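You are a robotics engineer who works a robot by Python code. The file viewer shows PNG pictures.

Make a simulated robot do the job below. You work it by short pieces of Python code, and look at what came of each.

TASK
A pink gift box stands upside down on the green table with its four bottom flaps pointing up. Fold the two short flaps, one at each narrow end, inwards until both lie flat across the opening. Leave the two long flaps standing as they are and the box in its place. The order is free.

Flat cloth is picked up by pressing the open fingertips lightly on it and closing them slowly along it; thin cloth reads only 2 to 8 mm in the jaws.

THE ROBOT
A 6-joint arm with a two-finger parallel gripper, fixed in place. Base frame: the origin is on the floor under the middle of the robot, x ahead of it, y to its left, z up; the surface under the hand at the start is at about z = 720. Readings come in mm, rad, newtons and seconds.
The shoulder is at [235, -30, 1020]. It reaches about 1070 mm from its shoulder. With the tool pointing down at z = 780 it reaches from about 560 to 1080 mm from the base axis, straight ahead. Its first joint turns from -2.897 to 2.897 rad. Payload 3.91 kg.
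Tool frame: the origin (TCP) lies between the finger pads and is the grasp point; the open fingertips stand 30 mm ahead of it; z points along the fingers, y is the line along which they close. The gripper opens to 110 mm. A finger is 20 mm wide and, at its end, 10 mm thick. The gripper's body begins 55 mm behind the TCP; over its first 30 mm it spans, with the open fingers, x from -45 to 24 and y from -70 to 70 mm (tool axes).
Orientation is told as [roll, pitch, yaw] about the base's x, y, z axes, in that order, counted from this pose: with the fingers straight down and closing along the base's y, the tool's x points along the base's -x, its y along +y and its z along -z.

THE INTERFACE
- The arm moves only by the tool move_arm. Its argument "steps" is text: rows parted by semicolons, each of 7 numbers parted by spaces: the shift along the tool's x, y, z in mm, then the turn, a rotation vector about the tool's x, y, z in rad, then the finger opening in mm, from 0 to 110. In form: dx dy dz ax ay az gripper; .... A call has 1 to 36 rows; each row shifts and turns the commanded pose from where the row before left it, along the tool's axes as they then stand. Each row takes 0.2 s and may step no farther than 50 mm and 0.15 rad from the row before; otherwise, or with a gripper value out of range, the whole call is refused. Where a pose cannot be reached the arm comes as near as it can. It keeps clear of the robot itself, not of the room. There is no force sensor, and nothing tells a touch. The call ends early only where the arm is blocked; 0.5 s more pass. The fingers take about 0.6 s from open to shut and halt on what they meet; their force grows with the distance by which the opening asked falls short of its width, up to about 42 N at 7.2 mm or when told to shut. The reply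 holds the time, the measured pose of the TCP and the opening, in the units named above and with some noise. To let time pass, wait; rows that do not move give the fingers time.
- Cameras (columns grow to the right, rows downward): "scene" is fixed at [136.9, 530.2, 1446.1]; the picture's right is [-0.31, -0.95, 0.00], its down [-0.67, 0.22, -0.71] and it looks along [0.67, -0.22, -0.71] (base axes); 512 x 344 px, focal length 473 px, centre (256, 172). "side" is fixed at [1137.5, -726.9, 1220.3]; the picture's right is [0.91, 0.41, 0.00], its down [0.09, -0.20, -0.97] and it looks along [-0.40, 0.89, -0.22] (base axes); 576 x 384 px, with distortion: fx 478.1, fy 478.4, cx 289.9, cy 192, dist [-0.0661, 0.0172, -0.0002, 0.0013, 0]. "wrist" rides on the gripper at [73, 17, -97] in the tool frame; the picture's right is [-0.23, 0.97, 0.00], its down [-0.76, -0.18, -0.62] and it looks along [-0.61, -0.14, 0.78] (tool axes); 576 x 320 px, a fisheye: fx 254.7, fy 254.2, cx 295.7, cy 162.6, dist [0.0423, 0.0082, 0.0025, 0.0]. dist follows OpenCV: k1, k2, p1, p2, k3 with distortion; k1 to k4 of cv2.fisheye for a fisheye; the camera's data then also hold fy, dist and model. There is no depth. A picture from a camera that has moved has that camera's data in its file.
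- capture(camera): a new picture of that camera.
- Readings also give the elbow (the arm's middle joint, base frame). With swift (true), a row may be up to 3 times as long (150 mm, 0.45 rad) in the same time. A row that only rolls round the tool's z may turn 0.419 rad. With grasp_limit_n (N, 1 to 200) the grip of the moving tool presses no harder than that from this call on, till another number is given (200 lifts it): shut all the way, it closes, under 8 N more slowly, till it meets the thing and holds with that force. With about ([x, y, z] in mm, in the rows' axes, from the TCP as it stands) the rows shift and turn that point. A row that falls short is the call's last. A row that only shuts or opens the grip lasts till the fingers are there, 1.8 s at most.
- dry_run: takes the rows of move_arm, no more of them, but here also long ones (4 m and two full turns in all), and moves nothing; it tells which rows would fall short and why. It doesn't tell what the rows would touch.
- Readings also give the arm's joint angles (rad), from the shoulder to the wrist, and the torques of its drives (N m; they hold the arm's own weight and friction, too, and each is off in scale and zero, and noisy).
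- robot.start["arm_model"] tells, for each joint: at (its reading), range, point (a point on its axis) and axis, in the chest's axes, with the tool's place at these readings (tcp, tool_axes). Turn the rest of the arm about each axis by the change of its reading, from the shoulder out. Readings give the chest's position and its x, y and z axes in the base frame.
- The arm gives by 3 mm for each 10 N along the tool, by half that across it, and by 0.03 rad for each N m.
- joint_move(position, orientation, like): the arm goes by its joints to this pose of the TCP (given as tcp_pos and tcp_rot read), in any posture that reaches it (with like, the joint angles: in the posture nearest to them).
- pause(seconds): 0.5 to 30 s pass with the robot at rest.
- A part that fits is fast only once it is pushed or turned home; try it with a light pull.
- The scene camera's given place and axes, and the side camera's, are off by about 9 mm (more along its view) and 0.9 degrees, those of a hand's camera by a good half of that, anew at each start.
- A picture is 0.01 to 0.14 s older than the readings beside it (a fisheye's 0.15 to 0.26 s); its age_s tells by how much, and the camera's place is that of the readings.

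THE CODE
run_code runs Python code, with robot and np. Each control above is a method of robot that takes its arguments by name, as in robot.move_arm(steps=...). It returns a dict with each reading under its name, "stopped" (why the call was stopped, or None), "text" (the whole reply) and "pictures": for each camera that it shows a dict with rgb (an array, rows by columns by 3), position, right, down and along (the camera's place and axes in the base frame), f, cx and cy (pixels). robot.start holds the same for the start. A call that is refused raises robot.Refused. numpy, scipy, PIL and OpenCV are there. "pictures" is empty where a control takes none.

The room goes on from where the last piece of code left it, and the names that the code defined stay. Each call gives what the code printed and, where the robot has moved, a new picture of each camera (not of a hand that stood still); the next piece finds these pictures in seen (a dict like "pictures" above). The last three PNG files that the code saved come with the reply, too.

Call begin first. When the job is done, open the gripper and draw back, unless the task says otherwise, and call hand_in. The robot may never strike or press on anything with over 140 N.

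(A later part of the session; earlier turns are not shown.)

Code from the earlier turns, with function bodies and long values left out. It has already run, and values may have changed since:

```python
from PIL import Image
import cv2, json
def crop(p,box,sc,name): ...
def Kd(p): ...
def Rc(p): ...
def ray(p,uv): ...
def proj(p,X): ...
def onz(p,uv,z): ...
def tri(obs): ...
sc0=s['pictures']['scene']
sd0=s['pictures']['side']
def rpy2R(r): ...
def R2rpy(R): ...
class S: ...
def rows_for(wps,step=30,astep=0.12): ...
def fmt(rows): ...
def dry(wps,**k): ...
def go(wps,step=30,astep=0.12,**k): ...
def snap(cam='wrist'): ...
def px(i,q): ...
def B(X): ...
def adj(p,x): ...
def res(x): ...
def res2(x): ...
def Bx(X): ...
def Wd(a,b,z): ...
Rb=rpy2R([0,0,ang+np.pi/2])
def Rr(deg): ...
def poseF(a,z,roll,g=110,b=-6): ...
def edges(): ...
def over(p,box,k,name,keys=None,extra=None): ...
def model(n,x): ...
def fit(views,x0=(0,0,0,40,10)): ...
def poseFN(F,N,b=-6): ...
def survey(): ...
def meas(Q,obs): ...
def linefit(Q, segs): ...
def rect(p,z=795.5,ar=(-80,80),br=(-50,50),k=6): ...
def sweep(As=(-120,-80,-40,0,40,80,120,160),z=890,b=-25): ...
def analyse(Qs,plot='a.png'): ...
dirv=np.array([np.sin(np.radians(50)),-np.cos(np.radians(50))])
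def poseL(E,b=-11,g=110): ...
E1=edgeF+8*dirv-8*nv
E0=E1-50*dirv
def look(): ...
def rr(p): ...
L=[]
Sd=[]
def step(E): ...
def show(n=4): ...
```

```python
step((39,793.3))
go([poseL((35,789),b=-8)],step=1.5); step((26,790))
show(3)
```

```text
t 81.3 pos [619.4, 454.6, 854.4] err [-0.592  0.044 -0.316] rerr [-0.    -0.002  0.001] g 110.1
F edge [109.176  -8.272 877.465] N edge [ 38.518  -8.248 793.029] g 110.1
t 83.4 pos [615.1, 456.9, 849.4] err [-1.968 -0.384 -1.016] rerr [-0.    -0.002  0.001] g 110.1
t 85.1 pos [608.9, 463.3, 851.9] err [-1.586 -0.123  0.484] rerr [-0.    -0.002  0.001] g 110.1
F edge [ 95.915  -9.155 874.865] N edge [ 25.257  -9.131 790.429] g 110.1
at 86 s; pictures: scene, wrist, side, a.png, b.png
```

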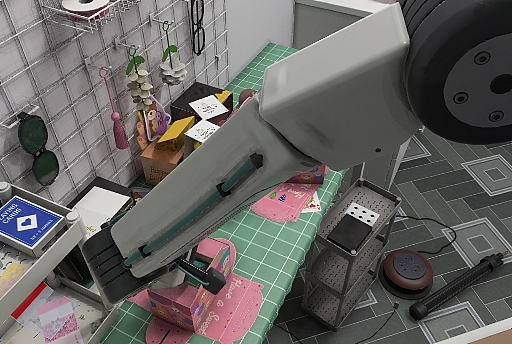

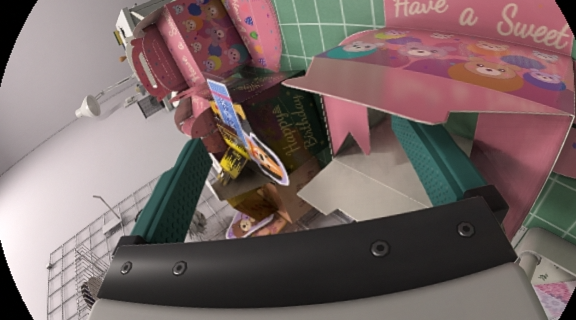

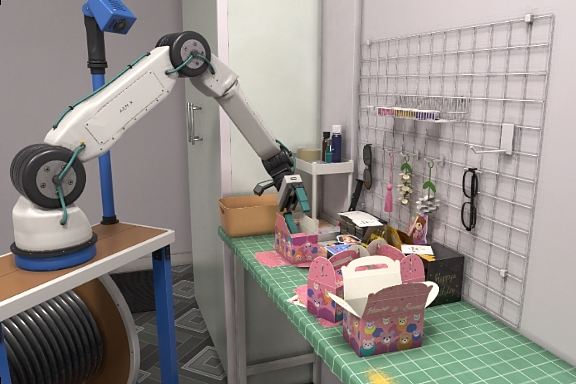

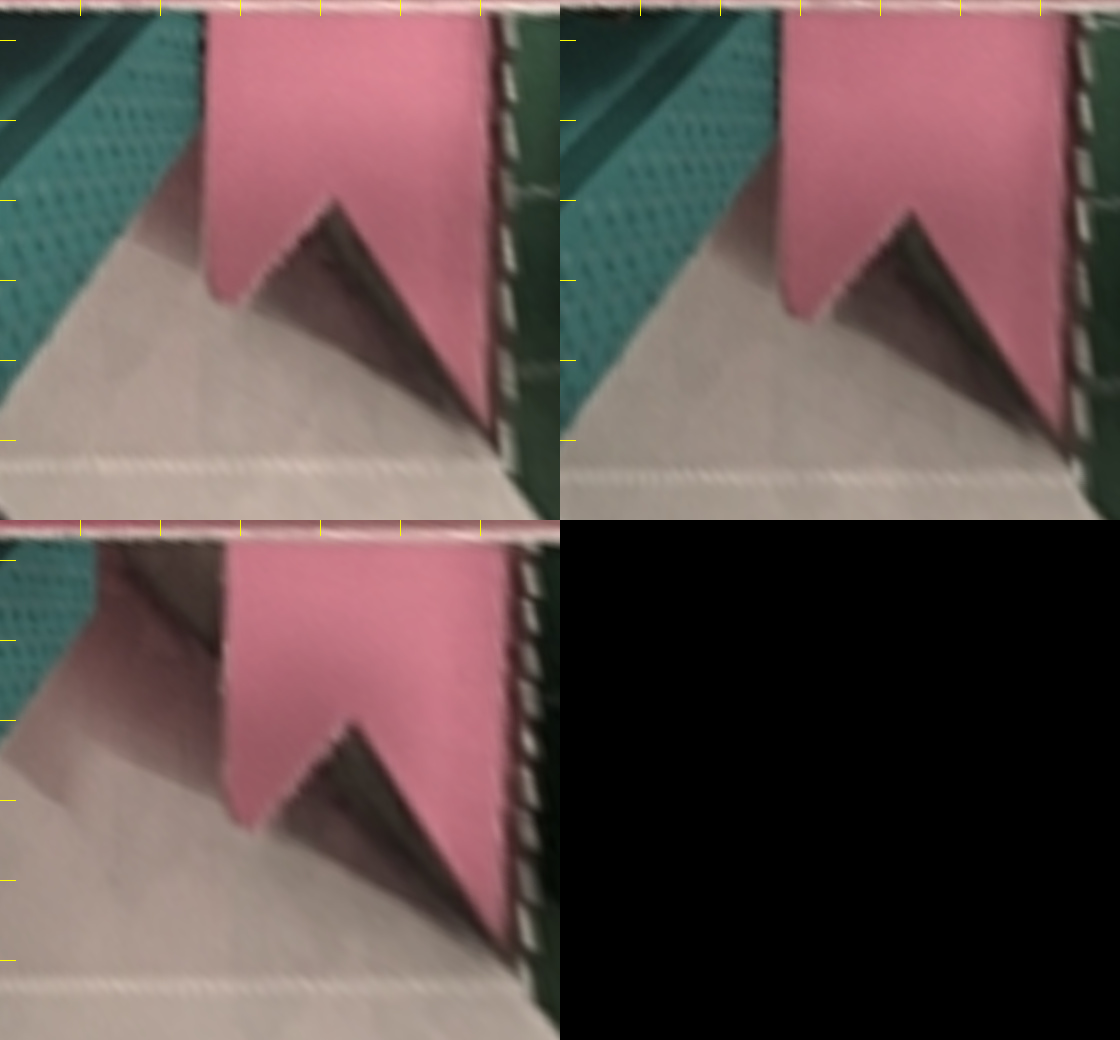

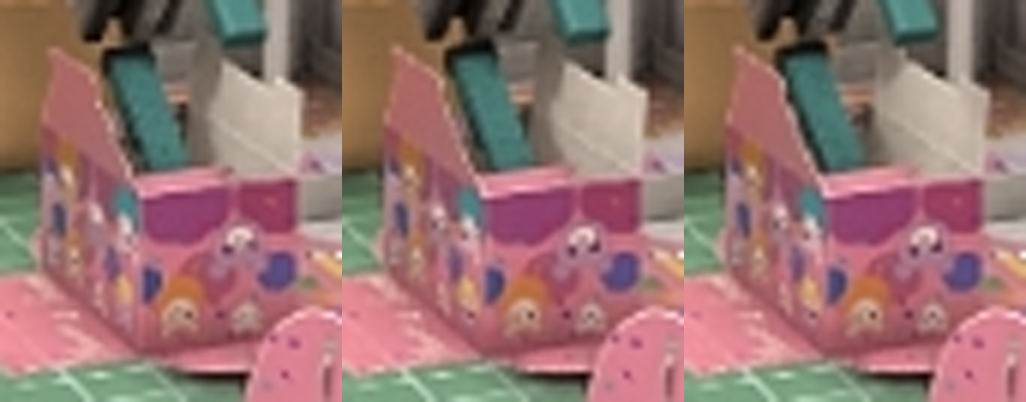

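```python
go([poseL(E0+[0,4],b=-8),poseL(E0+[0,35],b=-8)],step=6)
go([poseL(E0+[0,75],b=-20),(Wd(30,-30,960),Rb,110)],step=20,astep=0.08)
go([(Wd(0,-25,930),Rb,0)],step=20)
Q3=sweep(As=(-100,-70,-35,0,40,80,120,150),z=895)
```

```text
t 89.3 pos [587.6, 486.8, 905.8] err [ 0.014  2.016 -1.985] rerr [-0.    -0.002  0.001] g 110.1
t 92.5 pos [588.1, 452.5, 960.7] err [-1.258 -0.546  0.7  ] rerr [ 0.004 -0.002  0.004] g 110.1
t 93.7 pos [568.5, 478.0, 930.5] err [-2.331  0.834  0.5  ] rerr [ 0.    -0.001  0.003] g 0.1
t 94.8 pos [569.1, 478.1, 894.4] err [-1.731  0.934 -0.6  ] rerr [ 0.    -0.001  0.003] g 0.1
t 96.0 pos [494.3, 546.4, 896.2] err [-3.406  1.023  1.2  ] rerr [-0.001 -0.003  0.003] g 0.1
t 97.2 pos [517.8, 526.8, 895.6] err [-1.844  1.886  0.6  ] rerr [ 0.002 -0.001  0.003] g 0.1
t 98.4 pos [544.1, 503.8, 896.4] err [-1.137  2.76   1.4  ] rerr [0.001 0.    0.003] g 0.1
t 99.7 pos [568.5, 479.2, 893.9] err [-2.331  2.034 -1.1  ] rerr [0.001 0.    0.003] g 0.1
t 100.9 pos [597.5, 450.4, 892.7] err [-2.581  0.519 -2.3  ] rerr [0.001 0.    0.003] g 0.1
t 102.2 pos [628.0, 424.1, 895.4] err [-1.331  1.503  0.4  ] rerr [0.001 0.    0.003] g 0.1
t 103.6 pos [658.0, 396.7, 897.2] err [-0.581  1.388  2.2  ] rerr [0.001 0.    0.003] g 0.1
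t 104.9 pos [679.0, 374.3, 896.5] err [-1.518 -0.549  1.5  ] rerr [0.001 0.    0.003] g 0.1
at 105 s; pictures: scene, wrist, side, a.png
```

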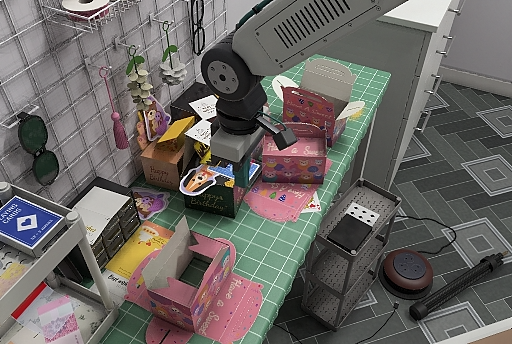

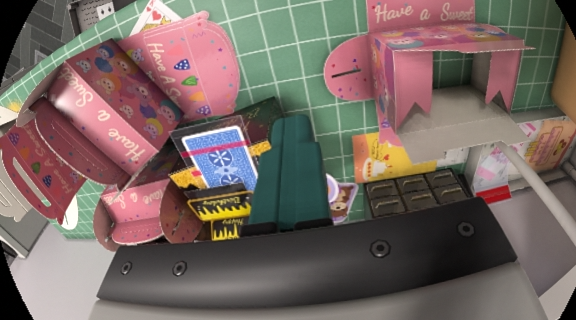

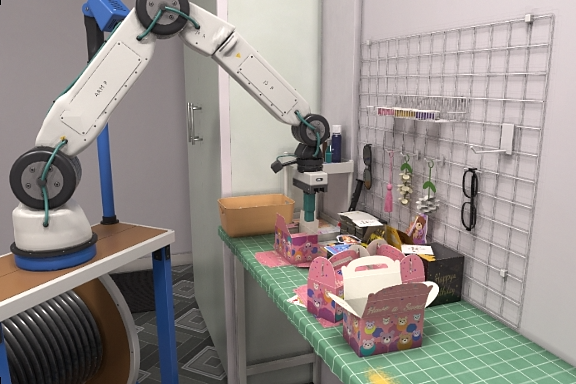

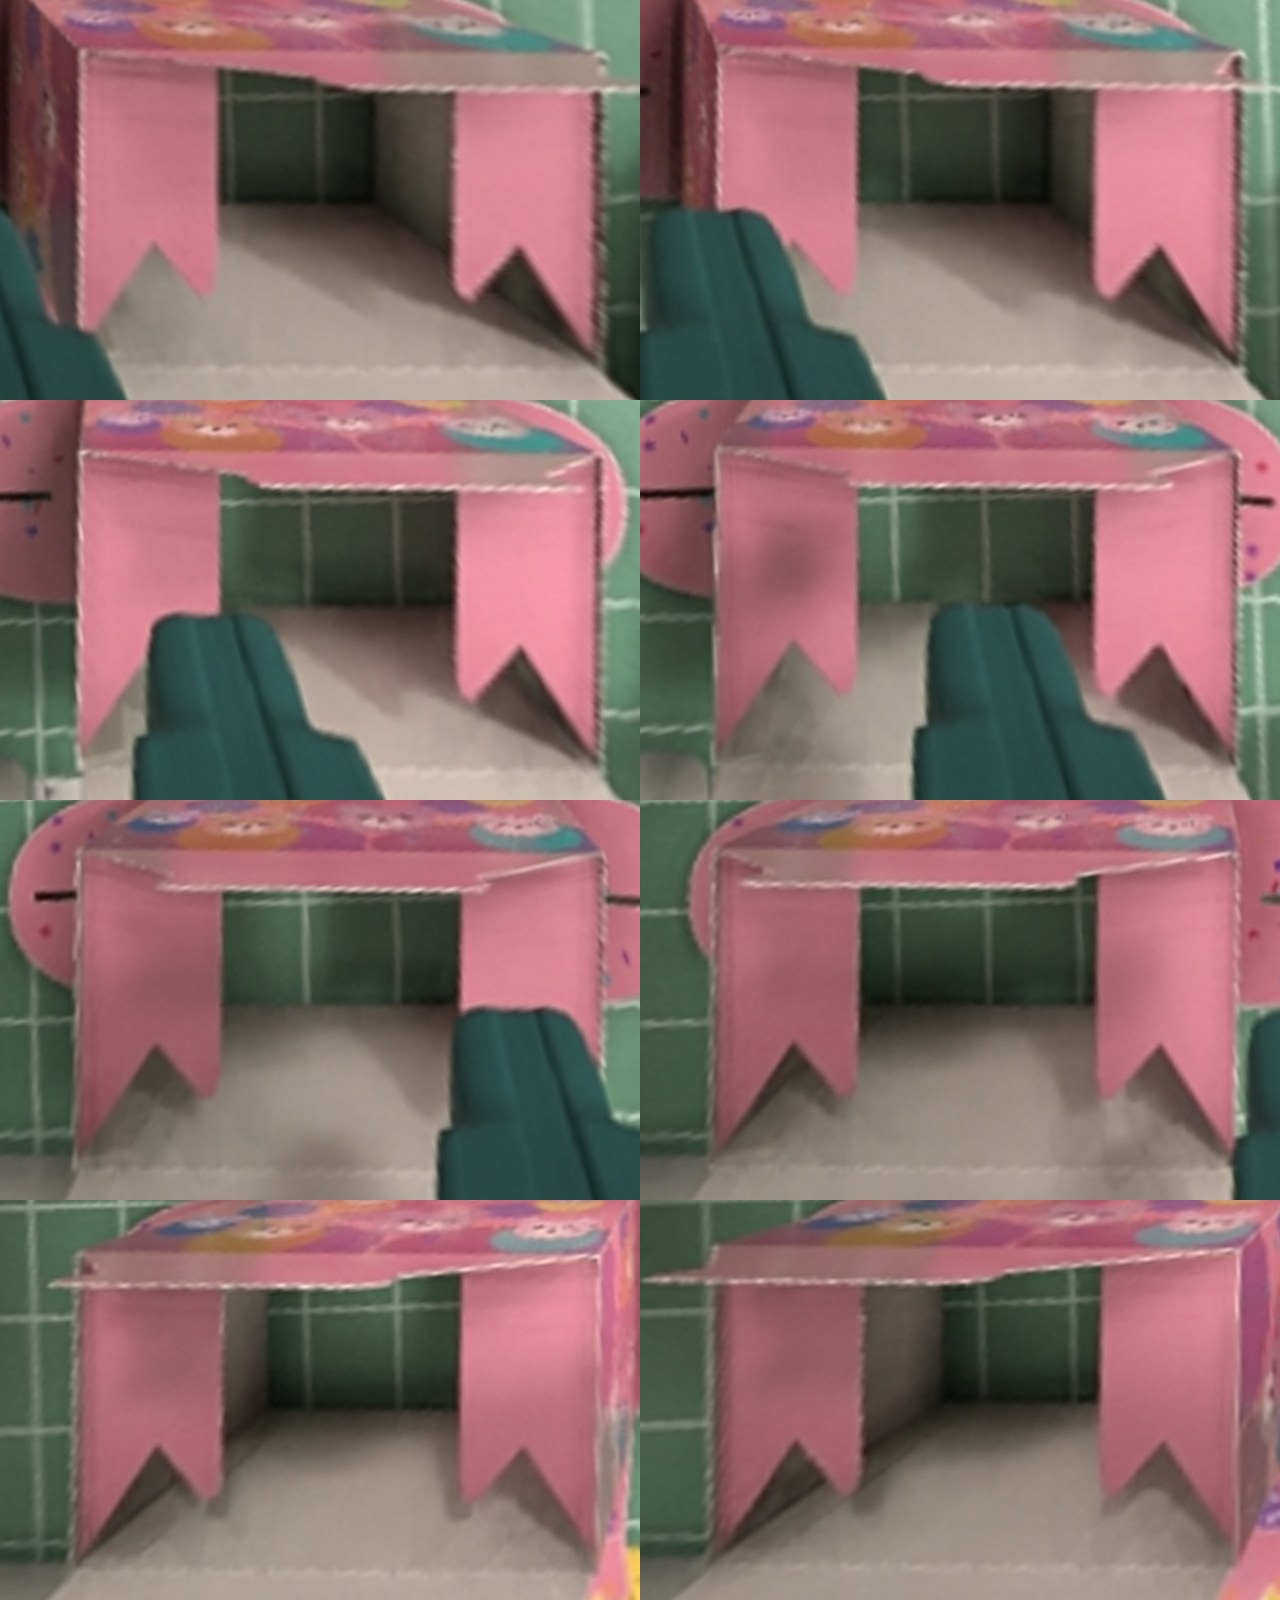

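```python
go([(np.r_[S.p[:2],980],Rb,110),(Wd(260,-130,1000),Rb,110)],step=25)
r=robot.pause(seconds=10)
a=robot.capture(camera='scene')['pictures']['scene']; b=robot.capture(camera='side')['pictures']['side']
rs=lambda im,k: cv2.resize(im,None,fx=k,fy=k,interpolation=cv2.INTER_CUBIC)
Image.fromarray(np.hstack([rs(sc0['rgb'][200:344,115:275],4.5),rs(a['rgb'][200:344,115:275],4.5)])).save('a.png')
Image.fromarray(np.hstack([rs(sd0['rgb'][195:275,250:330],8),rs(b['rgb'][195:275,250:330],8)])).save('b.png')
d=np.abs(a['rgb'].astype(float)*sc0['rgb'][200:].mean()/a['rgb'][200:].mean()-sc0['rgb']).max(2)
Image.fromarray(rs(np.clip(d*3,0,255).astype(np.uint8),2)).save('c.png')
```

```text
t 107.9 pos [687.0, 224.5, 999.6] err [-2.334  1.464 -0.4  ] rerr [ 0.006 -0.004  0.003] g 110.1
at 118 s; pictures: scene, wrist, side, a.png, b.png, c.png
```

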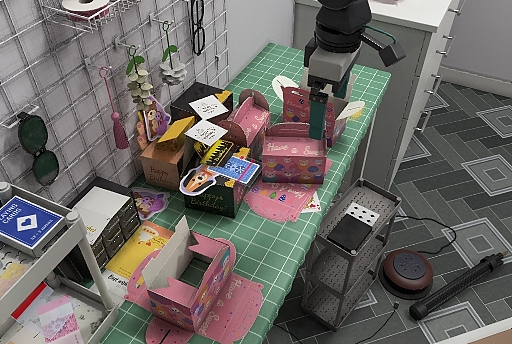

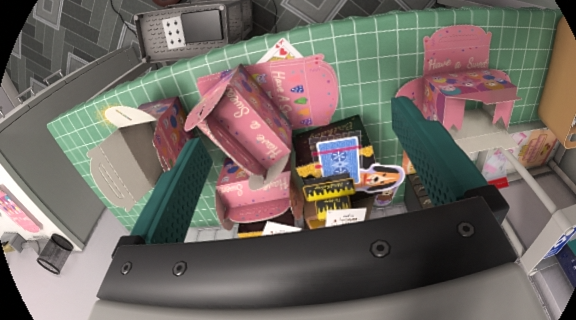

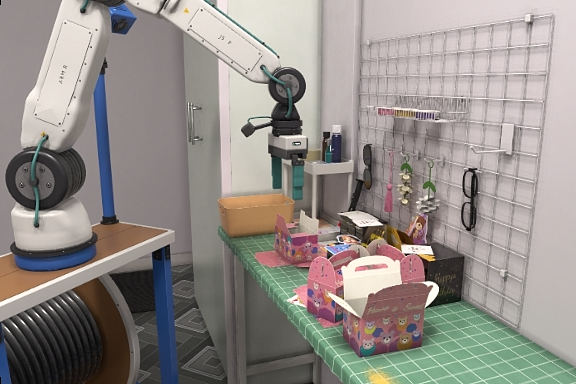

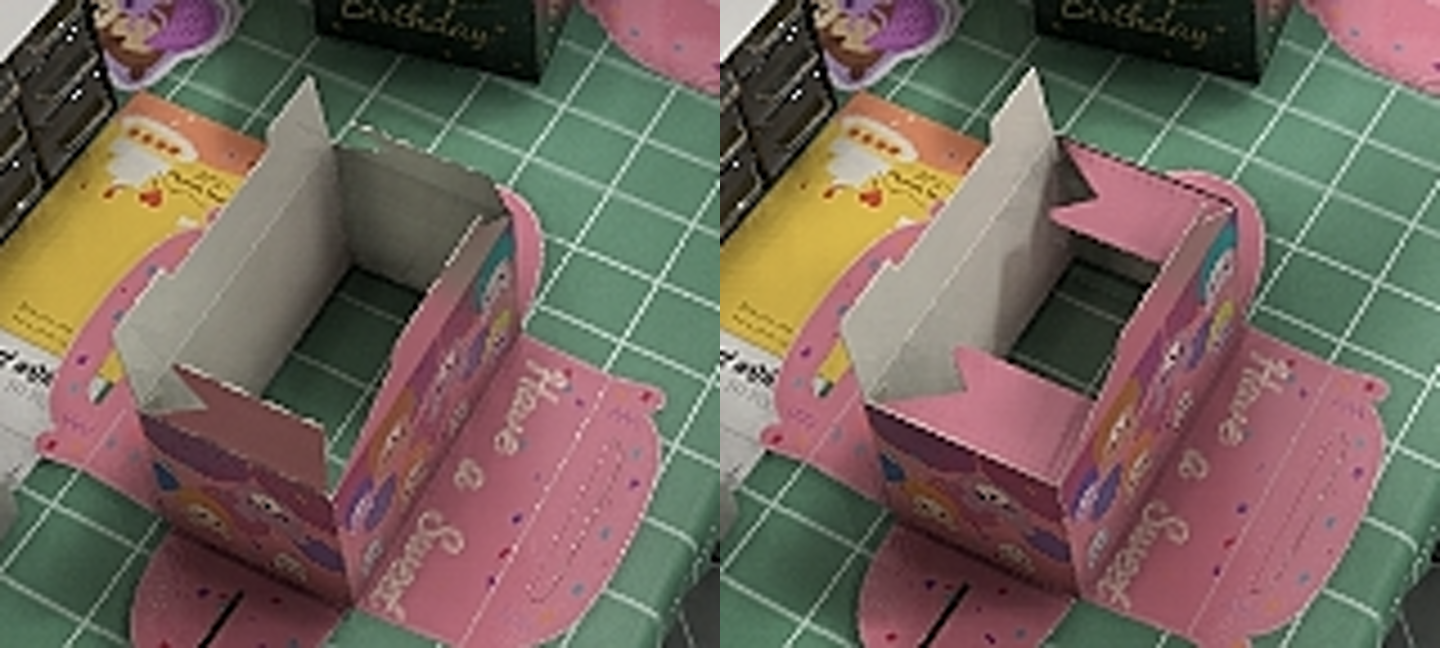

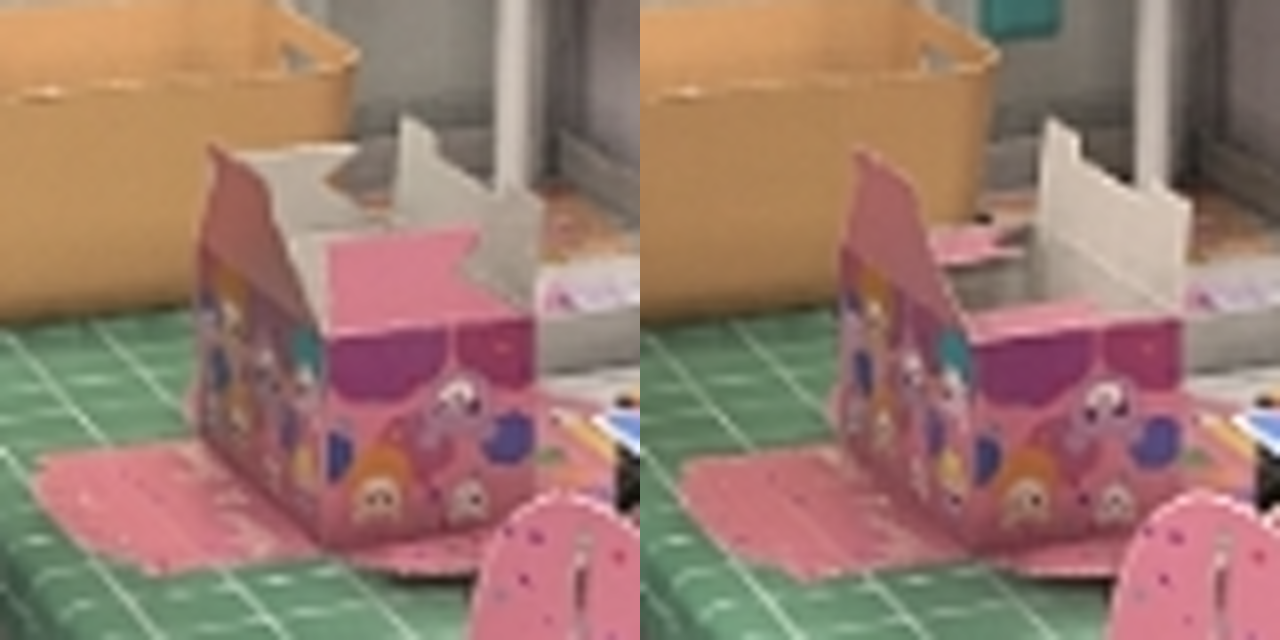

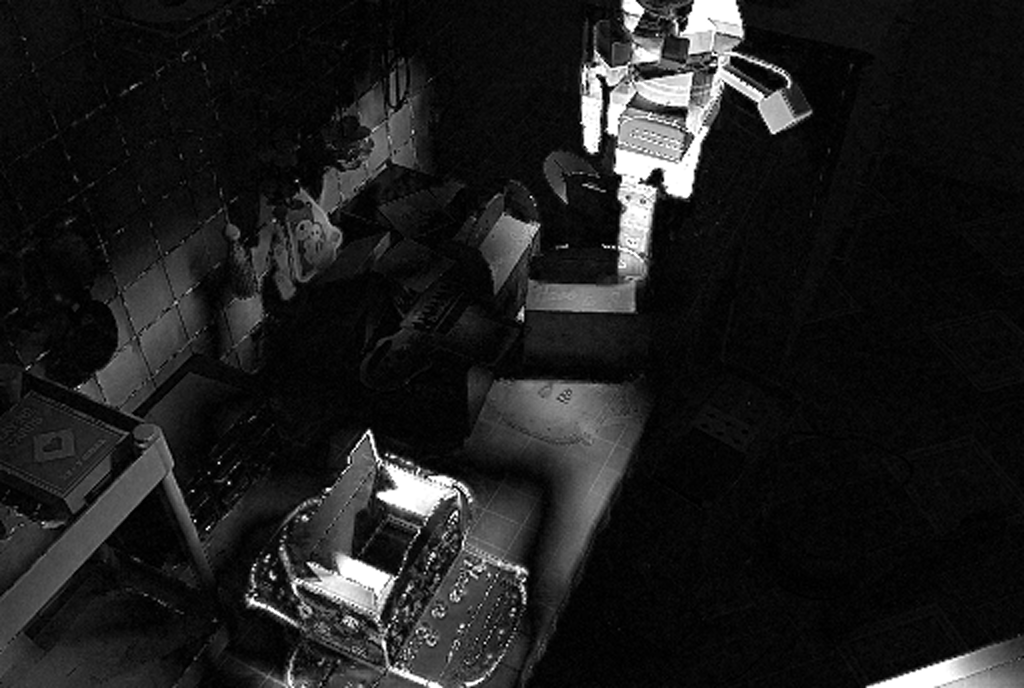

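Request:
hand_in()

```text
Handed in.
```

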